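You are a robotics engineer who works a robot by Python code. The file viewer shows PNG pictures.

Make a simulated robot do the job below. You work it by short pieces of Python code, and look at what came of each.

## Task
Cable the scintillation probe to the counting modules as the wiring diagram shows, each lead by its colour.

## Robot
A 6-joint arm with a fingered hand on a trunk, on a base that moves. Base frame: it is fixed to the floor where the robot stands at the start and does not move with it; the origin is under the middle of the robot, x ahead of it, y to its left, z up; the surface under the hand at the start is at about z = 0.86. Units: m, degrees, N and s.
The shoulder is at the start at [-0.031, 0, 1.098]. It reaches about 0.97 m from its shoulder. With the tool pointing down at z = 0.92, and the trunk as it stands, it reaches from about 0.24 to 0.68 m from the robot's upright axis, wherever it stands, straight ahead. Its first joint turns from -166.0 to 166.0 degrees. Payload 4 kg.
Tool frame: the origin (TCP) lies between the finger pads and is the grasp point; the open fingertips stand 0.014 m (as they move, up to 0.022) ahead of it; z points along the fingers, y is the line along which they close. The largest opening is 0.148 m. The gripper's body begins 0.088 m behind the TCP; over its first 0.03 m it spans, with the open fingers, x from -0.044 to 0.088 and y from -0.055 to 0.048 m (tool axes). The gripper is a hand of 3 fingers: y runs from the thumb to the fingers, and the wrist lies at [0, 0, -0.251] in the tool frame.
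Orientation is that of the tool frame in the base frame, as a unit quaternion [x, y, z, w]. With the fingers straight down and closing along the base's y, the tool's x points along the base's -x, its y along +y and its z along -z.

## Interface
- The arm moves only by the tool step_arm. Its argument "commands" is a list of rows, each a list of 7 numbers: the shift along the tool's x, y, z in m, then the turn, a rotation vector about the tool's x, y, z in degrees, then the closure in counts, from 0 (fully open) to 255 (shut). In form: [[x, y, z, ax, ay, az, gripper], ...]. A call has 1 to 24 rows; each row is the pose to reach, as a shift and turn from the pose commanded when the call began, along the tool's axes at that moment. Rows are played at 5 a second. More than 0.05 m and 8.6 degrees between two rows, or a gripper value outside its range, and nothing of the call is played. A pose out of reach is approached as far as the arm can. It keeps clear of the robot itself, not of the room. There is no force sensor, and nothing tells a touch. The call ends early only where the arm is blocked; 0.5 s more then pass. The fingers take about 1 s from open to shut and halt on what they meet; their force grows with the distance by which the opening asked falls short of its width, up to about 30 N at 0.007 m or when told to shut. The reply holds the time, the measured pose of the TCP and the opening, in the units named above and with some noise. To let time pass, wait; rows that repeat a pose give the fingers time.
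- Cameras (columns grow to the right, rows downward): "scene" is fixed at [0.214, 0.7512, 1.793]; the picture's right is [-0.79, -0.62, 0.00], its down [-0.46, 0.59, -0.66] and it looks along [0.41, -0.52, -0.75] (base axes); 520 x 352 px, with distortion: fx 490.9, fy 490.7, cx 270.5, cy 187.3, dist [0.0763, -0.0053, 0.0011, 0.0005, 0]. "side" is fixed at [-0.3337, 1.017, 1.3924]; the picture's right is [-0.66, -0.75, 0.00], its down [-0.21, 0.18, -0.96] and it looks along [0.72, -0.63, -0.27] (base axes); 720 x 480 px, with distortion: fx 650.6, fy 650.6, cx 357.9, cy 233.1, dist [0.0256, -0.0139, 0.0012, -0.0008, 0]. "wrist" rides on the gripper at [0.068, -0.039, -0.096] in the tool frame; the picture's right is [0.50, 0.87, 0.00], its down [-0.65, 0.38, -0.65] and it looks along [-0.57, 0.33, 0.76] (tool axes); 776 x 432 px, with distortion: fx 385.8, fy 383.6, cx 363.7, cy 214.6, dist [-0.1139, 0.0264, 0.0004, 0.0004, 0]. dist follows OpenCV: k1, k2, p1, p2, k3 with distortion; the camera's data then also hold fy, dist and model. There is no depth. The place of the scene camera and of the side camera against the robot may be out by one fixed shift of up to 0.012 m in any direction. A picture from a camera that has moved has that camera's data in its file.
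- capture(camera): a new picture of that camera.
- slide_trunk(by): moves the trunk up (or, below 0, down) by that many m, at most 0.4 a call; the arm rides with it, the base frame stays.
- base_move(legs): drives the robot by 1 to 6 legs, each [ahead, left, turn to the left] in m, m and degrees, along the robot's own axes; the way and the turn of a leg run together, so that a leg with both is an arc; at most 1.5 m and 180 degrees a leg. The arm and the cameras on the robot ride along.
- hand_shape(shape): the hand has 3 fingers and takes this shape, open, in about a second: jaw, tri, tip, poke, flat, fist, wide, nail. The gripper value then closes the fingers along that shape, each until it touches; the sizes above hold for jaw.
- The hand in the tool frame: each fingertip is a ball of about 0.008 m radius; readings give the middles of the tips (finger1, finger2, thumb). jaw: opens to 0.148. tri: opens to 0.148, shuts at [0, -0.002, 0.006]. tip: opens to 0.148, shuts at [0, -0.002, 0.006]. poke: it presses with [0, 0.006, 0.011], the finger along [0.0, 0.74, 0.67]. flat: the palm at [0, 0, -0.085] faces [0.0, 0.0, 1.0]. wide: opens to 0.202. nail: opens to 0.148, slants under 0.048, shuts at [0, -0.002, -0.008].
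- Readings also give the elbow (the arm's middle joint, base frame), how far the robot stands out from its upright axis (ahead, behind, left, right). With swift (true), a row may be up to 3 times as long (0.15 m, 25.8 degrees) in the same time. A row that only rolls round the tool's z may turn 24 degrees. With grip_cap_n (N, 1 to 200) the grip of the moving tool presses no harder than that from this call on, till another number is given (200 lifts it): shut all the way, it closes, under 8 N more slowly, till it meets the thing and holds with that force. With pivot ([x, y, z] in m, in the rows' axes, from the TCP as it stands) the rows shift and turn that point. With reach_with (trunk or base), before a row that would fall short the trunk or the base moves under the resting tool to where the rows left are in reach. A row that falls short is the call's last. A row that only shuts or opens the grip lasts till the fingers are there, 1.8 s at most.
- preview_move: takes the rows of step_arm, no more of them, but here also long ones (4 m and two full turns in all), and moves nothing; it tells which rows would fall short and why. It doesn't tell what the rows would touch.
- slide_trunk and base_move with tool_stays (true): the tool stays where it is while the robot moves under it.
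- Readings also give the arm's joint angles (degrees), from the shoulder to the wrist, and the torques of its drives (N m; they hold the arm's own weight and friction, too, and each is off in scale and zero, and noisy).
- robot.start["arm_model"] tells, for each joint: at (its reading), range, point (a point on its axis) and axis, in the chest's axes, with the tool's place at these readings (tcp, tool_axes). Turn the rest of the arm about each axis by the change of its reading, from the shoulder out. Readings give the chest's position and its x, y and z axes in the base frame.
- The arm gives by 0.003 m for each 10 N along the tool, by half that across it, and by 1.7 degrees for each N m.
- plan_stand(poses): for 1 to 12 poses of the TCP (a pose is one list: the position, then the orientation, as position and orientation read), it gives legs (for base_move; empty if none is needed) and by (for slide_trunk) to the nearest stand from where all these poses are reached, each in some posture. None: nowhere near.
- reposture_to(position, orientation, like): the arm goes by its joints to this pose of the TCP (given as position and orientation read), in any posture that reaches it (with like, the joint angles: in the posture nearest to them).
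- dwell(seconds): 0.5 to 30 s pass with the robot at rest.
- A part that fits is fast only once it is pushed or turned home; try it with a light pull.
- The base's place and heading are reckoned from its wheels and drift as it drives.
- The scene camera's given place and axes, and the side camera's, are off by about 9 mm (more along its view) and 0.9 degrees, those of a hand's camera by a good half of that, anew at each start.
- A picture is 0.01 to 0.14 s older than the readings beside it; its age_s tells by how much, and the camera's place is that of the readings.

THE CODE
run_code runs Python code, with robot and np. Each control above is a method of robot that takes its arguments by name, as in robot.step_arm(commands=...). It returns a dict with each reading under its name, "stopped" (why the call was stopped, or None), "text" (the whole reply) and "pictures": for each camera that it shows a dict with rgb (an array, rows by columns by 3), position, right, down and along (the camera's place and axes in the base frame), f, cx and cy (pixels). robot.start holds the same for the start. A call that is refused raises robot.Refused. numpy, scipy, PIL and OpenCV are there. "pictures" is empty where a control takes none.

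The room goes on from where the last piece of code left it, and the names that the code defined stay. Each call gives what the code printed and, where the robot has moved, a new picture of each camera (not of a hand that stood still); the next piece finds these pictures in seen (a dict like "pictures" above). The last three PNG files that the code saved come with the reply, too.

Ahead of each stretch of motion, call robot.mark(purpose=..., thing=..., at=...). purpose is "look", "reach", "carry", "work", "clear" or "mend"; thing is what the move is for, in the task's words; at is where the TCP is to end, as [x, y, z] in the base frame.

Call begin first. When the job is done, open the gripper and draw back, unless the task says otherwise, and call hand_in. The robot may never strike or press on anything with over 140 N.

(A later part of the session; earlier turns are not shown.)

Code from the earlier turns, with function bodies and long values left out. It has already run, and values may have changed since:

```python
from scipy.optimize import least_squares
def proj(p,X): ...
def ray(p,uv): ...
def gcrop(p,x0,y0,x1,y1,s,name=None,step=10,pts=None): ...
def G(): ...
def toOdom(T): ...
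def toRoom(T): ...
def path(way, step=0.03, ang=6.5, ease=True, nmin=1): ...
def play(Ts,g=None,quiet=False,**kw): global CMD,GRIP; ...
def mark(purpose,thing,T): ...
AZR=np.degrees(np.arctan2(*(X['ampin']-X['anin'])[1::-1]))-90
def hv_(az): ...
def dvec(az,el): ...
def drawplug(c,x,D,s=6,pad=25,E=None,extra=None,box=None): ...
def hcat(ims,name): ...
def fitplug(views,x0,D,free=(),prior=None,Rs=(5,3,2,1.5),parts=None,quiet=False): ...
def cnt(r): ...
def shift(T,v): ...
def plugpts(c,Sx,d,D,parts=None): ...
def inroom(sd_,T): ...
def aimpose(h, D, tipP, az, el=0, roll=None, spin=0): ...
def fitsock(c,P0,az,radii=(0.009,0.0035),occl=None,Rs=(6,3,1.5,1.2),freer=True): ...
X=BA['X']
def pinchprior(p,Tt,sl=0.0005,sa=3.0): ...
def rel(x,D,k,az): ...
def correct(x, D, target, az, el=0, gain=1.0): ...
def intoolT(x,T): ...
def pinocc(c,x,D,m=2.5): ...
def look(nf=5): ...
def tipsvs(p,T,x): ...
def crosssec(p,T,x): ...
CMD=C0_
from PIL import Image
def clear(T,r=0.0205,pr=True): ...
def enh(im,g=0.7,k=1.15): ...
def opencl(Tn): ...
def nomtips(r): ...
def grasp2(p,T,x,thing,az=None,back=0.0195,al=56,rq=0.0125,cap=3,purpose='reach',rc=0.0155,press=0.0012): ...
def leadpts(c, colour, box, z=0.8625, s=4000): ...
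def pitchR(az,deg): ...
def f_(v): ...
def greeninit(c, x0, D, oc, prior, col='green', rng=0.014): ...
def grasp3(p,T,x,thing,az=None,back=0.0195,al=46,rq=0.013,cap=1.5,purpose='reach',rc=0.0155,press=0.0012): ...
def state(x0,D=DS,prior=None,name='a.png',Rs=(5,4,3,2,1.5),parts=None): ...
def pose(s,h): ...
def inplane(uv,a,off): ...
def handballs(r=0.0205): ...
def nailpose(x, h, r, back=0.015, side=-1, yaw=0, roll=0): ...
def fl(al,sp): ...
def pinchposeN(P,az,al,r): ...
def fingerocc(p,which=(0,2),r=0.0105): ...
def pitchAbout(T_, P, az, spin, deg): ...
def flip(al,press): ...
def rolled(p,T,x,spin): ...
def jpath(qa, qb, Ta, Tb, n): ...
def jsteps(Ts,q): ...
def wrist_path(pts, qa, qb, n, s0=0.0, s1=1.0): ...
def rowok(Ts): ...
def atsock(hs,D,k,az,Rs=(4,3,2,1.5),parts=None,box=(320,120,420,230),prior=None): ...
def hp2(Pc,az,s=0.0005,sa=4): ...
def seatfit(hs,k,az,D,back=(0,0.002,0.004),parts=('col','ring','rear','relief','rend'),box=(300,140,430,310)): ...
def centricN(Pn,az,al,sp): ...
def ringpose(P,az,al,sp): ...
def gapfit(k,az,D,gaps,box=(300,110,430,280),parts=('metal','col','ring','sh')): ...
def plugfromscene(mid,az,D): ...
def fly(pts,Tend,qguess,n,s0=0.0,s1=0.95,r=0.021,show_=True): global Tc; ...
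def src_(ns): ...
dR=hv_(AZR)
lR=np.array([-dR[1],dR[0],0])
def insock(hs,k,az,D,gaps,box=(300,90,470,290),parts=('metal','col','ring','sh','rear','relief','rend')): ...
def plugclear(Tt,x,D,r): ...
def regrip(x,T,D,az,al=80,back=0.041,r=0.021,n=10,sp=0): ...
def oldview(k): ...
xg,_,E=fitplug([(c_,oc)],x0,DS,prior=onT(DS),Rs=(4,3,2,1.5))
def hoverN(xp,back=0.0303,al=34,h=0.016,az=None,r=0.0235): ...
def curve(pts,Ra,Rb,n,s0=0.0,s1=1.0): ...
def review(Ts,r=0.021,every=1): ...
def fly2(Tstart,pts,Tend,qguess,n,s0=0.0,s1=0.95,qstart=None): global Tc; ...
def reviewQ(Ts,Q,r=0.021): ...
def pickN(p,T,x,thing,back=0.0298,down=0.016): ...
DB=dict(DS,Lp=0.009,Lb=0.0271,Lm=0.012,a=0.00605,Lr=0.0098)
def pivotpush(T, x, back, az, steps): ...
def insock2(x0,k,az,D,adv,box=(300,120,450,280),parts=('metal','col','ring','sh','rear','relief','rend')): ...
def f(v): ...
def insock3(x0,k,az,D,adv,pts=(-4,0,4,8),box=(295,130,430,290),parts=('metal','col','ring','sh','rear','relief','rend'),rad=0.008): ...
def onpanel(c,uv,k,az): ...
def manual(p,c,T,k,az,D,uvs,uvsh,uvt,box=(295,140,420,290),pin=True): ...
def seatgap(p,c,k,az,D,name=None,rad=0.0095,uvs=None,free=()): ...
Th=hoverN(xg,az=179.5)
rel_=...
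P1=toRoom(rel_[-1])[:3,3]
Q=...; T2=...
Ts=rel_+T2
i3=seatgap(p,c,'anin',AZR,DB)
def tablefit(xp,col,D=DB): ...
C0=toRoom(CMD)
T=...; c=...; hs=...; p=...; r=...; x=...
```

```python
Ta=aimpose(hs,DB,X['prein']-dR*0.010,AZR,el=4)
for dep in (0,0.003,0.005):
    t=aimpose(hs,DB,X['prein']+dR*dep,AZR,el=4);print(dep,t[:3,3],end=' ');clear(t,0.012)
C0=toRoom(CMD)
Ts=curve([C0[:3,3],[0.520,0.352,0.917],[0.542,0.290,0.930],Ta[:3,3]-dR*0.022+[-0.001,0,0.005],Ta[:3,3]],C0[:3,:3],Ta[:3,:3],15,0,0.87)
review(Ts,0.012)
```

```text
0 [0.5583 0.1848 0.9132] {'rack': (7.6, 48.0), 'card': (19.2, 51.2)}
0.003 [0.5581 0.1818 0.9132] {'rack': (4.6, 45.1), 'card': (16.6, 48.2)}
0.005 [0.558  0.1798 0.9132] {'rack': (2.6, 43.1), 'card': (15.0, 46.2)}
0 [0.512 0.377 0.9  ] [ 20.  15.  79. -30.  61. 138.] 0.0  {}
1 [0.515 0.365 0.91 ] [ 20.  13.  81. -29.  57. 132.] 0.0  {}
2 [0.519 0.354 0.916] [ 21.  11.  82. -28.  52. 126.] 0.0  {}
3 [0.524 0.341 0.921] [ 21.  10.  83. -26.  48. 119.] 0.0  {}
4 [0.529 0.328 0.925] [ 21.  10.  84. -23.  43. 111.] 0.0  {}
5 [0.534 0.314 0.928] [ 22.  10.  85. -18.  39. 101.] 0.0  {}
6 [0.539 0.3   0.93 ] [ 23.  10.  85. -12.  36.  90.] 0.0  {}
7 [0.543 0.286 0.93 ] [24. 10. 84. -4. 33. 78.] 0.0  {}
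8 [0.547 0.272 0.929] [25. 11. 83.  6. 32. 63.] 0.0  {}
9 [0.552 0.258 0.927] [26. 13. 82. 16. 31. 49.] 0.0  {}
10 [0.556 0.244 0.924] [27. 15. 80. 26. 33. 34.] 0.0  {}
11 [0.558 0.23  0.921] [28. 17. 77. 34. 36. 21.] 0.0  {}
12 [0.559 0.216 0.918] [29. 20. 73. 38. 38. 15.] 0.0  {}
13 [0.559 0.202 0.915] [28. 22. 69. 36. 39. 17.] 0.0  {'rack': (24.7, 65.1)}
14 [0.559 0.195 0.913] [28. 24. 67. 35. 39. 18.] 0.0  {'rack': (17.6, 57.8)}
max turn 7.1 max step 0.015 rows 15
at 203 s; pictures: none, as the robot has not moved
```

```python
mark('carry','green lead, free plug, to PREAMP IN',Ta)
r=play(Ts)
def atsock2(hs,D,k,az,box=(380,100,480,200),pits=(0,-3,3)):
    p,c,T=look(2);p,c,T=look(12);oc=fingerocc(p,r=0.0095);ce=dict(c);ce['rgb']=enh(c['rgb'],0.6,1.2);pr=pinchprior(p,T,sl=0.0006,sa=4)[0];best=[]
    for pt in pits:
      for yw in (0,-3,3):
        x0=inroom(hs,T);Pv=x0[:3]-dvec(x0[3],x0[4])*0.022;x0[3]+=yw;x0[4]+=pt;x0[:3]=Pv+dvec(x0[3],x0[4])*0.022
        x,_,E=fitplug([(c,oc)],x0,D,prior=pr,Rs=(3,2,1.5),quiet=True)
        best.append((int(sum(((np.abs(((proj(c,P)-e)*n).sum(1))<0.7)&ok).sum() for (t,P),(e,n,ok) in zip(plugpts(c,x[:3],dvec(x[3],x[4]),D),E[0]))),*x))
    best.sort(reverse=True);x=np.array(best[0][1:]);print([b[0] for b in best]);crosssec(p,T,x)
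    po=pinocc(c,x,D);Pc,uv,xx,m=fitsock(c,X[k],az,radii=(0.009,0.0031),occl=lambda q:po(q)|oc(q));print('socket',uv,xx*1000,m);rel(x,D,Pc,az)
    for b in best[1:3]: rel(np.array(b[1:]),D,Pc,az)
    th=np.linspace(0,2*np.pi,24)[:,None];l=np.cross([0,0,1.],hv_(az));ring=proj(c,Pc+0.009*(np.cos(th)*l+np.sin(th)*[0,0,1.]))
    hcat([drawplug(ce,x,D,6,box=(300,110,470,280),extra=list(ring)+[uv]),gcrop(ce,*box,8)],'a.png');print('T-CMD',(T[:3,3]-toRoom(CMD)[:3,3])*1000)
    return p,c,T,x,Pc
p,c,T,x,Pc=atsock2(hs,DB,'prein',AZR)
```

```text
stopped None
clock 206.1
grip_width 0.013
fingertips [[0.0115, 0.0055, -0.0099], [-0.0129, 0.0067, -0.0088], [0.0005, -0.014, -0.0075]]
joint angles [27.5, 24.1, 0.0, 66.8, 34.8, 39.5, 18.5]
joint torques [0.15, -24.8, 0.94, -6.65, 0.49, -0.56, -0.09]
chest position [0.8354, 0.8988, 0.8673]
TCP room [0.5586 0.1926 0.913 ] err mm(room axes) [-0.3664 -2.2047 -0.1549] deg [ 0.0853 -0.1389  0.1624]
[54, 50, 50, 48, 45, 39, 38, 37, 34]
f1 along -14.4 left 0.1 up 16.9 radial 16.9 ang 90
f2 along -29.7 left -13.2 up 3.2 radial 13.5 ang 166
th along -28.1 left 11.5 up 3.0 radial 11.9 ang 15
socket [439.0013 139.3882] [0.352  2.6406 8.6398 3.0417] 0.2619405877930823
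tip rel socket mm: depth -8.37 lateral(left+) -0.07 up -4.37 | yaw -1.35 pitch 5.29
tip rel socket mm: depth -8.36 lateral(left+) -0.53 up -4.67 | yaw -1.89 pitch 5.14
tip rel socket mm: depth -8.54 lateral(left+) -1.19 up -5.47 | yaw -3.41 pitch 3.31
T-CMD [ 0.5374 -1.0459 -2.276 ]
at 206 s; pictures: scene, wrist, side, a.png
```

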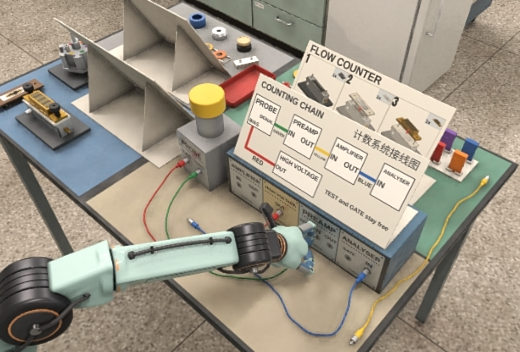

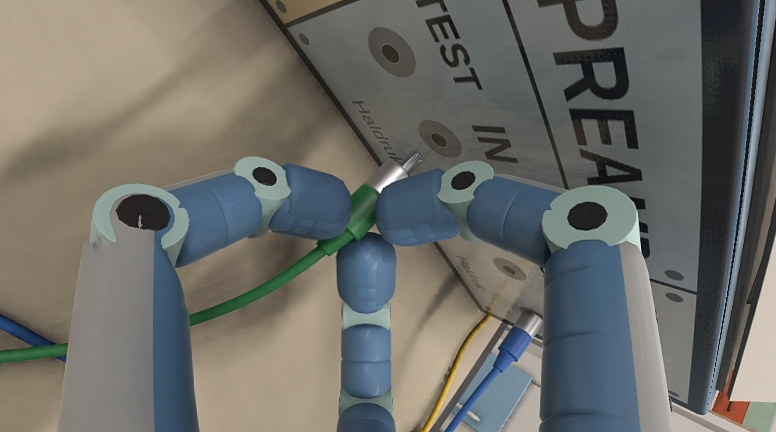

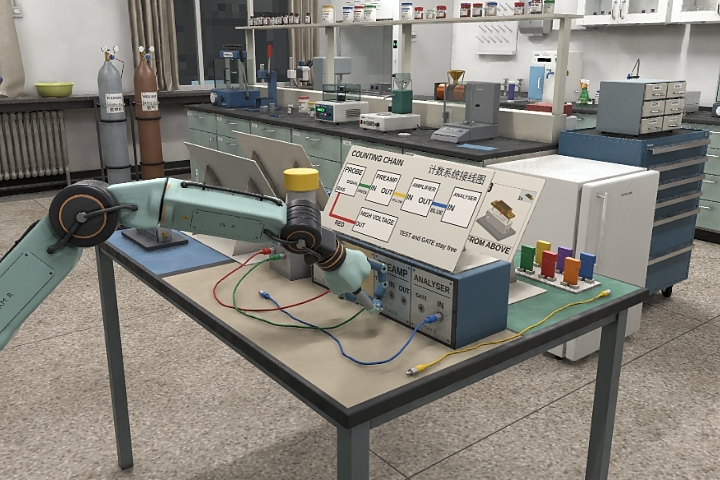

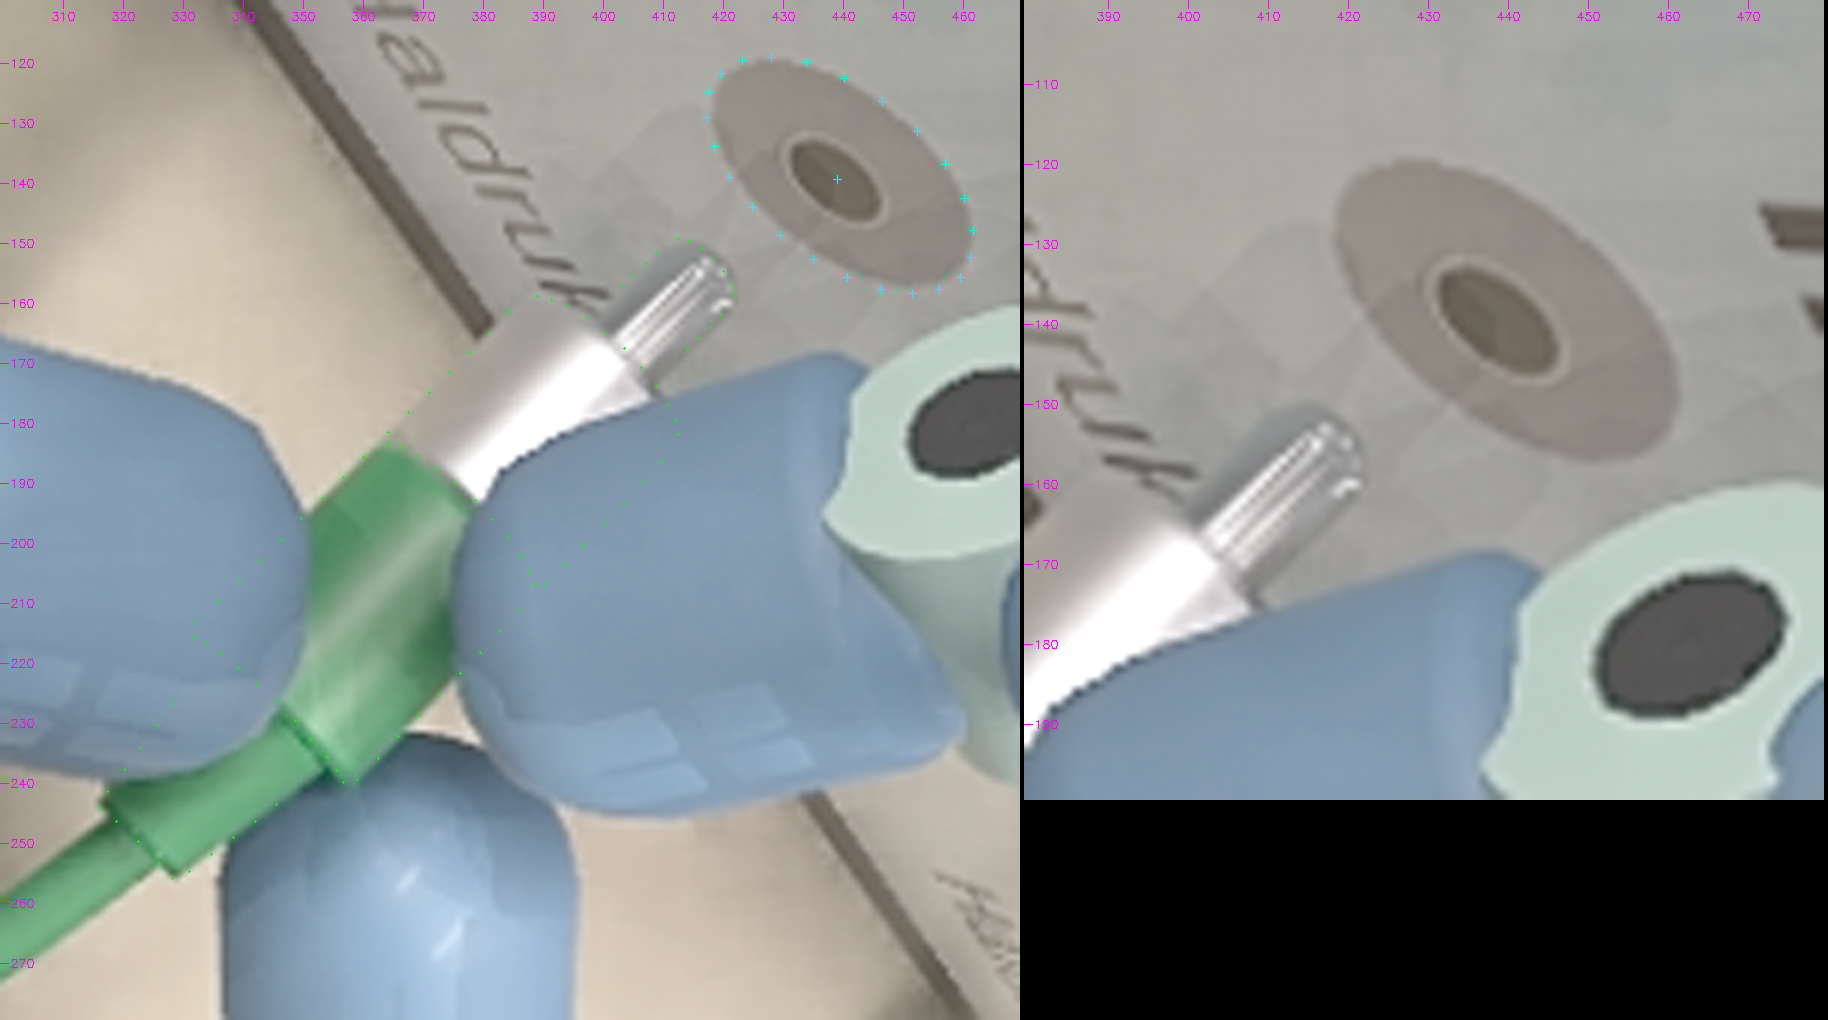

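```python
def regsock(p,c,keys,az=AZR,x=None,D=None,show_=True):
    # shift of the room as this picture shows it, from several sockets
    oc=fingerocc(p,r=0.0095);po=pinocc(c,x,D) if x is not None else (lambda q:np.zeros(len(q),bool));U=[]
    for k,uv0 in keys.items():
        P0_=X[k] if uv0 is None else onpanel(c,np.array(uv0,float),k,az)
        Pc,uv,xx,m=fitsock(c,P0_,az,radii=(0.009,),occl=lambda q:po(q)|oc(q));U.append(uv);print(k,uv,xx*1000,round(m,2))
    f=lambda t:np.r_[np.ravel(proj(c,[X[k]+t for k in keys])-np.array(U))/0.4,t/0.01]
    s=least_squares(f,np.zeros(3),x_scale=1e-3);print('shift',s.x*1000,'res px',np.round(s.fun[:-3]*0.4,2),'sd',np.sqrt(np.diag(np.linalg.inv(s.jac.T@s.jac)))*1000)
    return s.x,dict(zip(keys,U))
t,U=regsock(p,c,{'test':(391,52),'prein':(439,139),'gate':(510,268)},x=x,D=DB)
def sockat(c,uv,k,az,t):
    d=ray(c,uv);n=hv_(az);return c['position']+d*((X[k]+t-c['position'])@n)/(d@n)
Pc2=sockat(c,U['prein'],'prein',AZR,t);rel(x,DB,Pc2,AZR)
for k in ('w117',):
    p_,c_,T_=oldview(k);print(proj(c_,[X[q] for q in ('hv','test','prein','preout')]))
```

```text
test [390.7737  52.9111] [-0.2761 -0.3025  8.6807] 0.05
prein [439.2971 139.0359] [-0.0049  0.1337  8.61  ] 0.03
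gate [509.1242 268.6207] [-0.9487 -0.7681  8.5379] 0.01
shift [-3.1626 -3.1655 -1.4306] res px [ 0.96 -0.72  0.1   0.29 -1.7   0.68] sd [0.2051 0.2063 0.2645]
tip rel socket mm: depth -11.72 lateral(left+) 3.11 up -0.32 | yaw -1.35 pitch 5.29
[[472.8934 120.4749]
 [520.4521 251.316 ]
 [535.2656 294.624 ]
 [546.5951 328.4888]]
at 206 s; pictures: none, as the robot has not moved
```

```python
def atsock2(hs,D,k,az,box=(380,100,480,200),pits=(0,-3,3),others={}):
    p,c,T=look(2);p,c,T=look(12);oc=fingerocc(p,r=0.0095);ce=dict(c);ce['rgb']=enh(c['rgb'],0.6,1.2);pr=pinchprior(p,T,sl=0.0006,sa=4)[0];best=[]
    for pt in pits:
      for yw in (0,-3,3):
        x0=inroom(hs,T);Pv=x0[:3]-dvec(x0[3],x0[4])*0.022;x0[3]+=yw;x0[4]+=pt;x0[:3]=Pv+dvec(x0[3],x0[4])*0.022
        x,_,E=fitplug([(c,oc)],x0,D,prior=pr,Rs=(3,2,1.5),quiet=True)
        best.append((int(sum(((np.abs(((proj(c,P)-e)*n).sum(1))<0.7)&ok).sum() for (t,P),(e,n,ok) in zip(plugpts(c,x[:3],dvec(x[3],x[4]),D),E[0]))),*x))
    best.sort(reverse=True);x=np.array(best[0][1:]);print([b[0] for b in best]);crosssec(p,T,x)
    po=pinocc(c,x,D);ocs=lambda q:po(q)|oc(q);rs=[]
    for kk in [k]+list(others):
        P_=X[kk]
        for it in range(2): P_,uv_,xx,m=fitsock(c,P_,az,radii=(0.009,),occl=ocs)
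        print(kk,uv_,(P_-X[kk])*1000,'r',xx[2]*1000,round(m,2));rs.append(xx[2])
        if kk==k: Pc,uv=P_,uv_
    print('plane as read:');rel(x,D,Pc,az);Pc=c['position']+(Pc-c['position'])*0.00903/np.mean(rs);print('plane by ring size:');rel(x,D,Pc,az)
    for b in best[1:3]: rel(np.array(b[1:]),D,Pc,az)
    th=np.linspace(0,2*np.pi,24)[:,None];l=np.cross([0,0,1.],hv_(az));ring=proj(c,Pc+0.009*(np.cos(th)*l+np.sin(th)*[0,0,1.]))
    hcat([drawplug(ce,x,D,6,box=(300,110,470,280),extra=list(ring)+[uv]),gcrop(ce,*box,8)],'a.png');print('T-CMD',(T[:3,3]-toRoom(CMD)[:3,3])*1000)
    return p,c,T,x,Pc
hs=intoolT(x,T)
Tn=correct(x,DB,Pc2-dR*0.0015,AZR,el=4.5);clear(Tn,0.012)
mark('carry','green lead, free plug, to PREAMP IN',Tn)
r=play(path([Tn],step=0.006,nmin=2))
p,c,T,x,Pc=atsock2(hs,DB,'prein',AZR,box=(380,110,460,200),others=('test',))
```

```text
{'rack': (6.8, 48.2), 'card': (17.9, 51.2)}
stopped None
clock 207.0
grip_width 0.013
fingertips [[0.0115, 0.0055, -0.0099], [-0.0129, 0.0067, -0.0088], [0.0005, -0.014, -0.0075]]
joint angles [27.7, 26.5, 0.0, 62.3, 34.0, 42.2, 18.4]
joint torques [0.53, -25.28, 1.07, -7.09, 0.43, -0.48, 0.0]
chest position [0.8354, 0.8989, 0.8673]
TCP room [0.555  0.1837 0.9123] err mm(room axes) [ 0.4692 -1.0863 -1.5724] deg [-0.1318  0.2113 -0.0374]
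[48, 48, 48, 46, 46, 44, 43, 37, 36]
f1 along -14.4 left 0.4 up 17.0 radial 17.0 ang 89
f2 along -29.6 left -13.1 up 3.4 radial 13.5 ang 165
th along -28.2 left 11.6 up 3.1 radial 12.0 ang 15
prein [421.7536 153.0833] [-0.8307  0.0509  1.9397] r 8.855662950625925 0.04
test [370.8357  63.8918] [-2.1138  0.1295  1.4083] r 8.839267900464625 0.05
plane as read:
tip rel socket mm: depth -0.25 lateral(left+) -1.44 up -3.26 | yaw -0.35 pitch 4.82
plane by ring size:
tip rel socket mm: depth -1.58 lateral(left+) -0.00 up -1.35 | yaw -0.35 pitch 4.82
tip rel socket mm: depth -1.42 lateral(left+) -0.15 up -1.52 | yaw -0.16 pitch 5.13
tip rel socket mm: depth -1.22 lateral(left+) -0.68 up -2.23 | yaw -0.52 pitch 4.66
T-CMD [ 1.5752  1.0482 -2.1955]
at 207 s; pictures: scene, wrist, side, a.png
```

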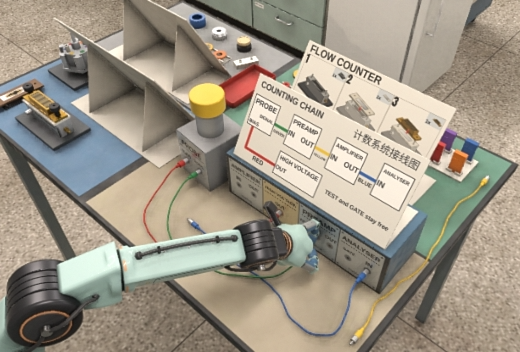

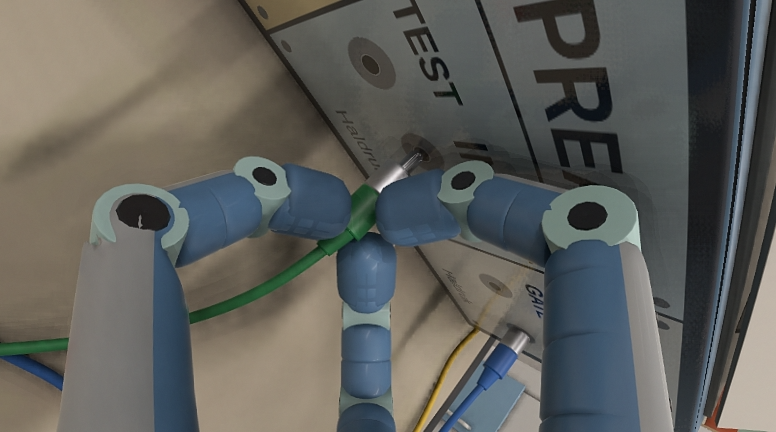

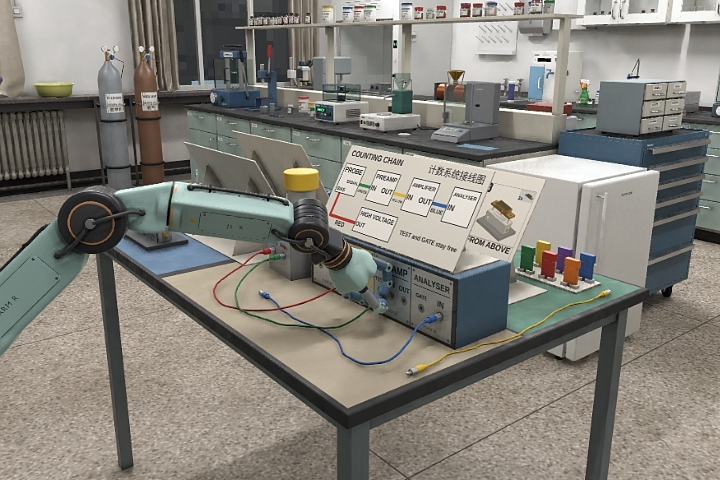

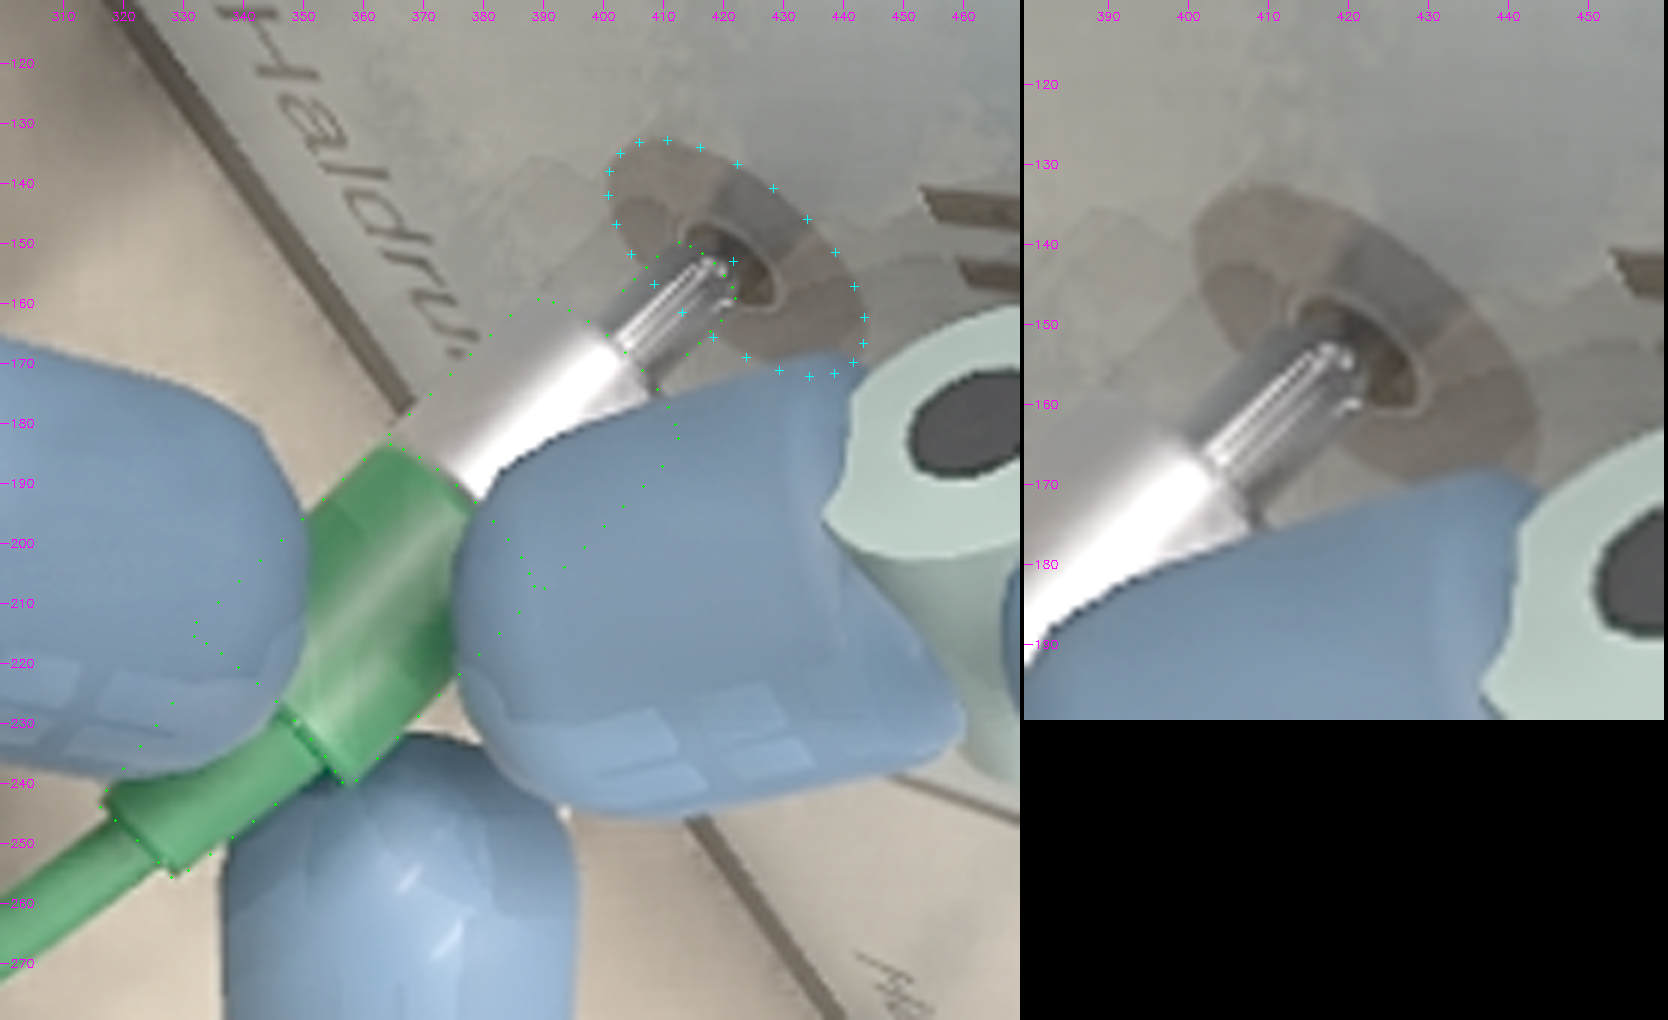

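```python
hs=intoolT(x,T);xold=x.copy()
C0=shift(toRoom(CMD),[0,0,0.0013])
Tn=shift(C0,dR*0.009+lR*0.0006+[0,0,0.0015])
mark('work','green lead, plug into PREAMP IN',Tn)
r=play([toOdom(shift(C0,dR*0.0005)),toOdom(shift(C0,dR*0.003))],quiet=True)
r=play([toOdom(shift(C0,dR*s+lR*l+[0,0,z])) for s,l,z in ((0.0038,0,0.0002),(0.0055,0.0002,0.0007),(0.0075,0.0004,0.0012),(0.009,0.0006,0.0015))],cnt(0.0085),grip_cap_n=22)
p,c,T=look(2);p,c,T=look(12);print('T-CMD',(T[:3,3]-toRoom(CMD)[:3,3])*1000)
gcrop(enh(c['rgb'],0.6,1.2),295,130,440,290,7,'a.png');
```

```text
TCP room [0.5545 0.1809 0.9142] err mm(room axes) [ 0.0983 -0.9244 -0.9724] deg [-0.0753  0.2296 -0.1847]
stopped None
clock 209.1
grip_width 0.0086
fingertips [[-0.0025, 0.0002, -0.0194], [-0.0102, 0.0082, -0.0092], [0.0002, -0.0113, -0.0088]]
joint angles [27.3, 27.8, 0.0, 59.2, 32.4, 43.6, 20.5]
joint torques [-2.96, -26.71, 1.02, -9.26, 1.42, -1.82, -0.03]
chest position [0.8351, 0.9008, 0.8673]
TCP room [0.5542 0.1789 0.9156] err mm(room axes) [-0.4298  3.0831 -1.0724] deg [-0.0882 -0.1211  0.0152]
T-CMD [ 0.8848  4.4852 -1.4141]
at 209 s; pictures: scene, wrist, side, a.png
```

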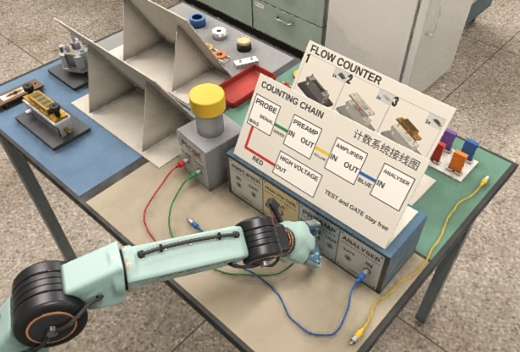

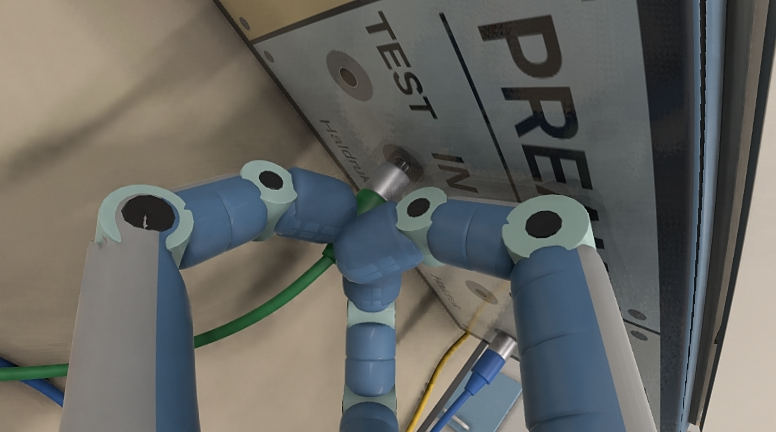

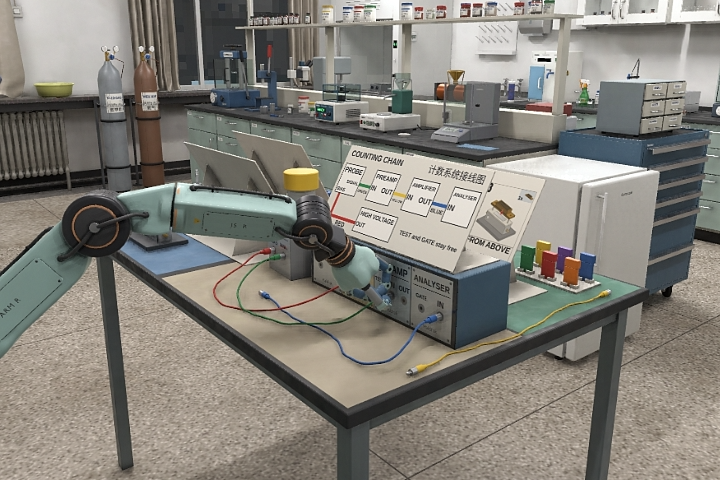

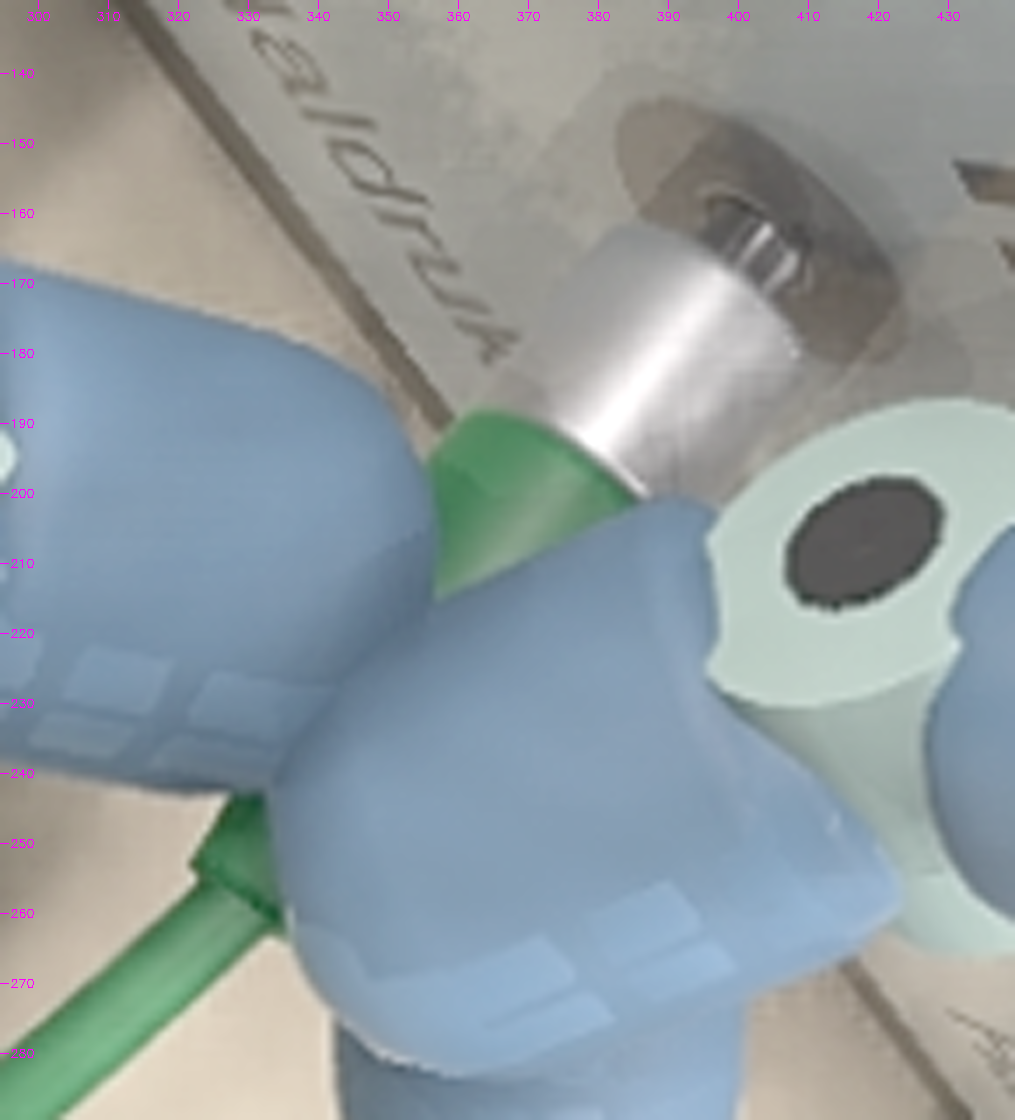

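```python
x,Pc=manual(p,c,T,'prein',AZR,DB,np.array([402.7,163.5]),np.array([395,172.5]),np.array([329,257.5]),box=(305,135,435,280))
```

```text
socket [402.8168 163.2879] [0.123  0.139  8.9868] 0.019887715128589476
fit [0.5557 0.1637 0.915 ] [-93.05  -5.78] {} n 46 med 0.22 sd [0.18 0.19 0.24] [0.49 0.67]
tip rel socket mm: depth 3.59 lateral(left+) -0.27 up -0.65 | yaw 0.46 pitch -5.78
f1 along -32.4 left -2.5 up 9.9 radial 10.2 ang 104
f2 along -26.5 left -13.3 up 1.2 radial 13.3 ang 175
th along -26.7 left 8.8 up 0.3 radial 8.8 ang 2
gap mm 5.4
at 209 s; pictures: a.png
```

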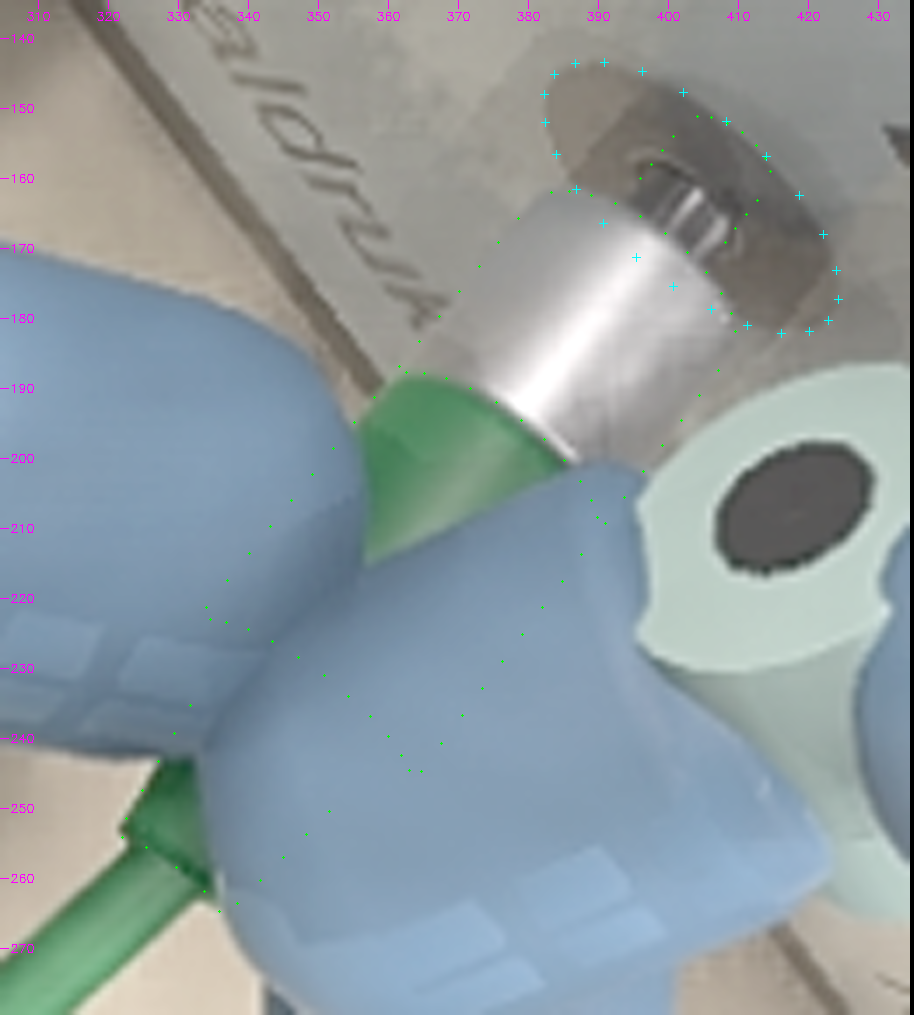

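```python
C0=toRoom(CMD)
W=[shift(C0,dR*s+lR*l+[0,0,z]) for s,l,z in ((0.0015,0.0002,-0.0018),(0.004,0.0005,-0.003),(0.0065,0.0009,-0.0034),(0.009,0.0013,-0.0037))]
mark('work','green lead, plug into PREAMP IN',W[-1])
r=play([toOdom(t) for t in W],grip_cap_n=28)
p,c,T=look(2);p,c,T=look(12);print('T-CMD',(T[:3,3]-toRoom(CMD)[:3,3])*1000)
gcrop(enh(c['rgb'],0.6,1.2),295,130,440,290,7,'a.png');
```

```text
stopped None
clock 210.4
grip_width 0.0073
fingertips [[-0.004, -0.0022, -0.0199], [-0.0102, 0.0082, -0.0092], [0.0002, -0.0113, -0.0088]]
joint angles [27.0, 29.3, 0.0, 57.1, 31.7, 44.1, 21.4]
joint torques [-3.35, -26.83, 1.07, -9.86, 1.9, -2.96, -0.11]
chest position [0.8357, 0.9016, 0.8661]
TCP room [0.5543 0.1709 0.9127] err mm(room axes) [-1.0682  4.2408 -0.2724] deg [ 0.0387 -0.1981 -0.0238]
T-CMD [ 0.5417  6.6059 -0.1349]
at 210 s; pictures: scene, wrist, side, a.png
```

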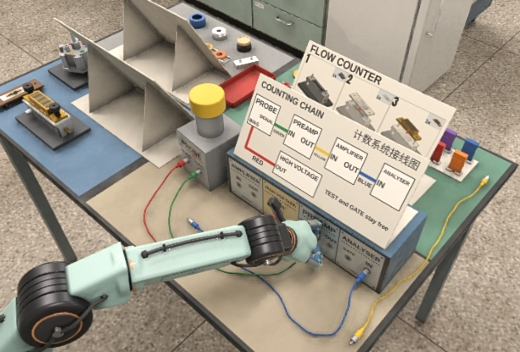

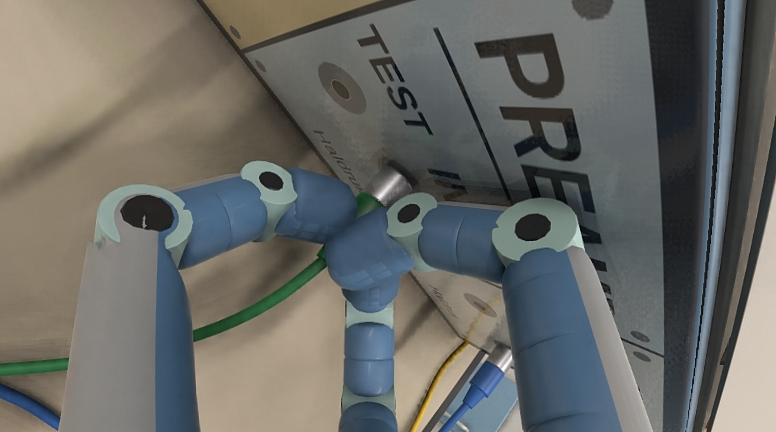

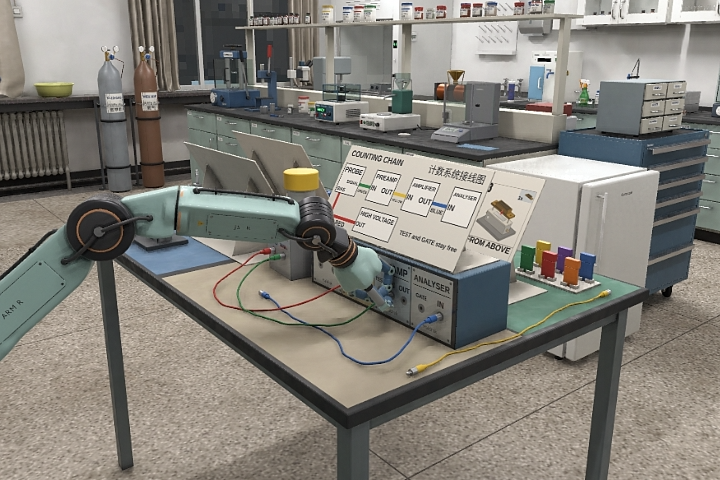

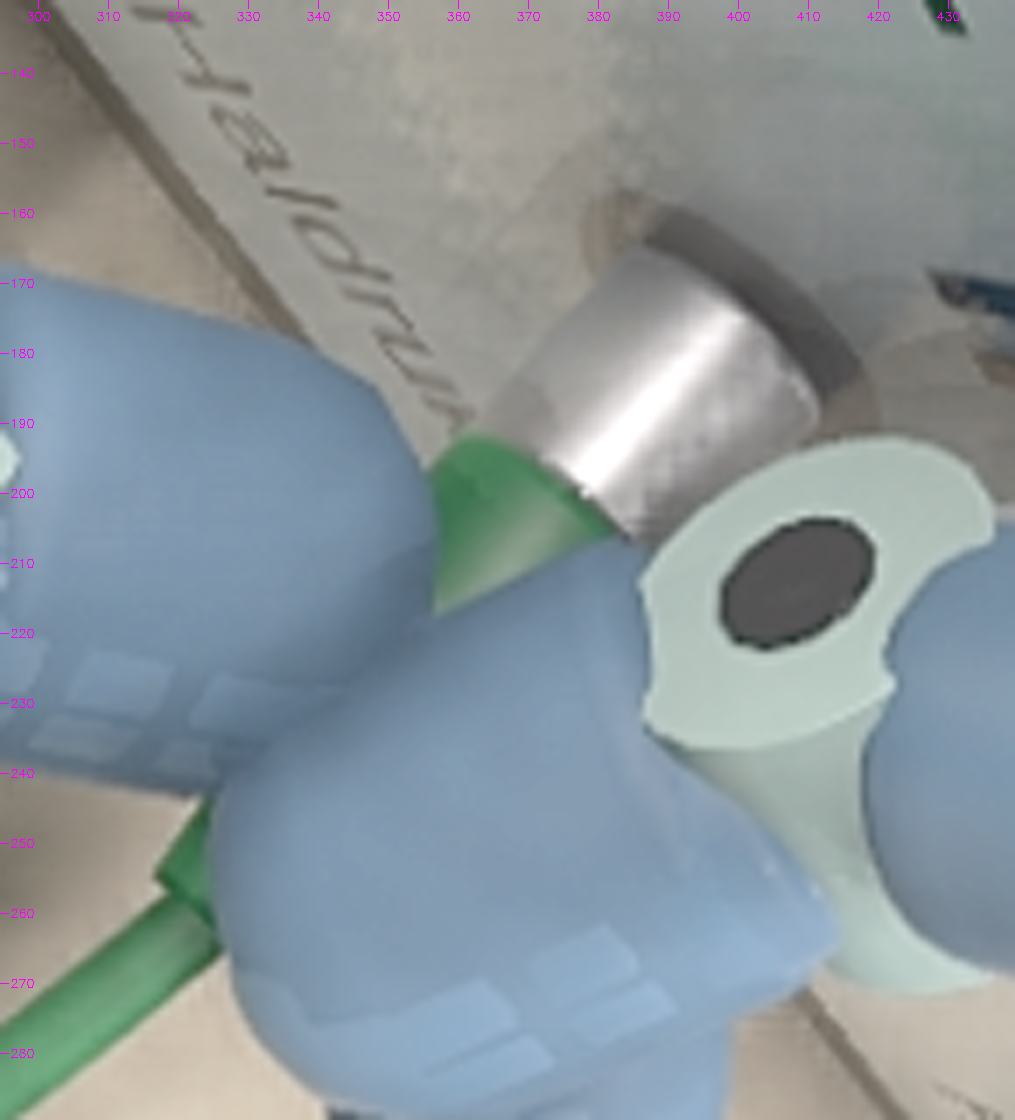

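```python
x,Pc=manual(p,c,T,'prein',AZR,DB,np.array([398.5,176.5]),np.array([397,178.]),np.array([323,259.5]),box=(305,135,435,280))
i1=seatgap(p,c,'prein',AZR,DB,uvs=np.array([398.5,176.5]));Image.fromarray(i1).save('b.png');pA,cA=p,c
```

```text
socket [398.4295 177.479 ] [-0.5299 -0.387   8.9932] 0.10161219276986175
fit [0.5569 0.1577 0.9159] [-85.92  10.7 ] {} n 47 med 0.17 sd [0.19 0.1  0.25] [0.48 0.66]
tip rel socket mm: depth 9.32 lateral(left+) 0.75 up 0.73 | yaw 7.59 pitch 10.70
f1 along -30.3 left 2.1 up 14.2 radial 14.4 ang 82
f2 along -26.2 left -10.8 up 5.4 radial 12.1 ang 153
th along -24.0 left 11.1 up 4.1 radial 11.9 ang 20
gap mm -0.6
prein gaps [0.9  0.86 1.22] view 66 [-1.6 -2. ] ring res 0.15
at 210 s; pictures: a.png, b.png
```

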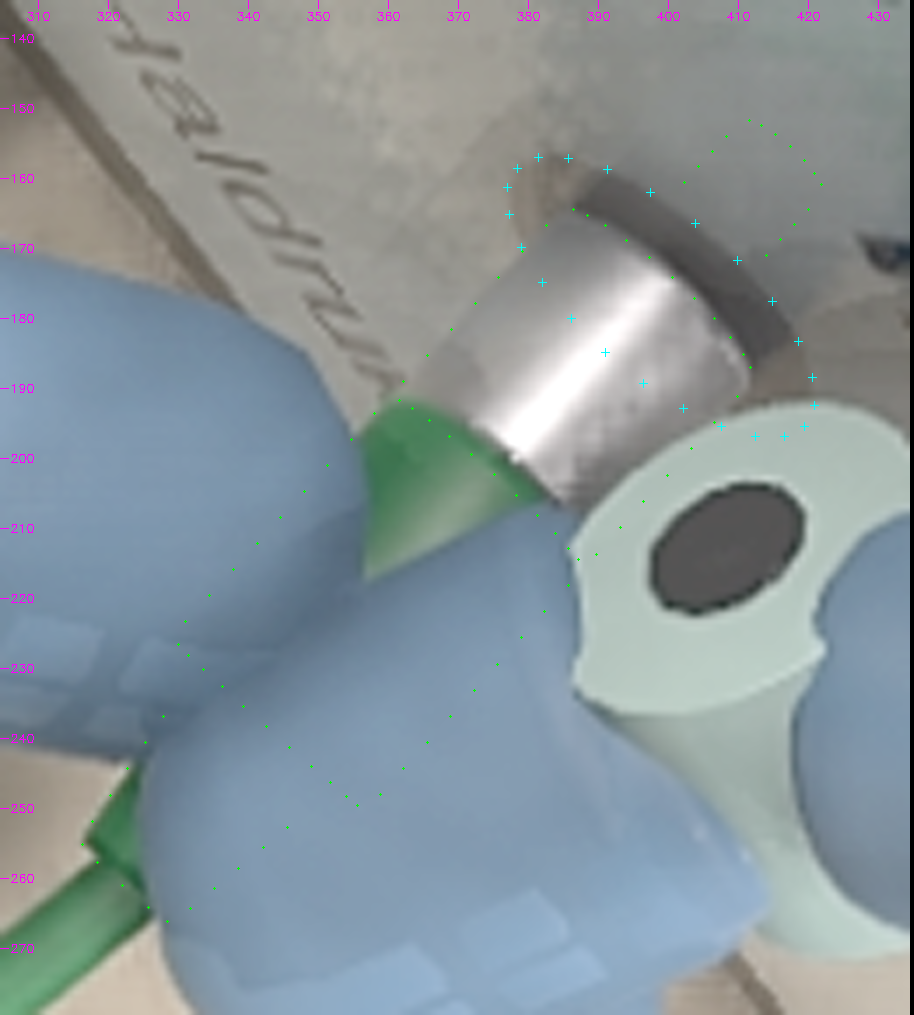

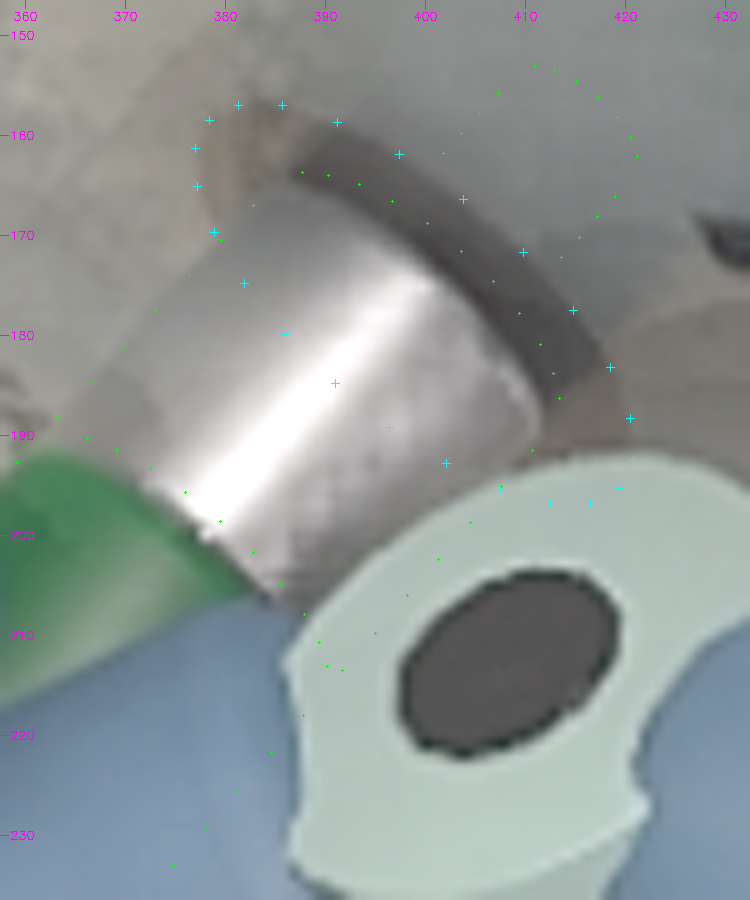

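```python
C0=toRoom(CMD)
r=play([toOdom(shift(C0,dR*0.003+lR*0.0003))])
p,c,T=look(2);p,c,T=look(12);print('T-CMD',(T[:3,3]-toRoom(CMD)[:3,3])*1000)
hcat([gcrop(enh(cA['rgb'],0.6,1.2),310,140,430,280,7),gcrop(enh(c['rgb'],0.6,1.2),310,140,430,280,7)],'b.png')
```

```text
stopped None
clock 211.1
grip_width 0.008
fingertips [[-0.0062, -0.0024, -0.0227], [-0.0102, 0.0082, -0.0092], [-0.0004, -0.0123, -0.0097]]
joint angles [26.9, 29.5, 0.0, 56.8, 31.8, 44.0, 21.6]
joint torques [-4.39, -28.1, 1.08, -11.06, 2.09, -3.37, -0.15]
chest position [0.8356, 0.9017, 0.8661]
TCP room [0.5531 0.1694 0.9127] err mm(room axes) [-2.4049  5.6883 -0.2724] deg [-0.0425  0.1533 -0.0183]
T-CMD [-0.7844  7.2199 -0.4441]
at 211 s; pictures: scene, wrist, side, b.png
```

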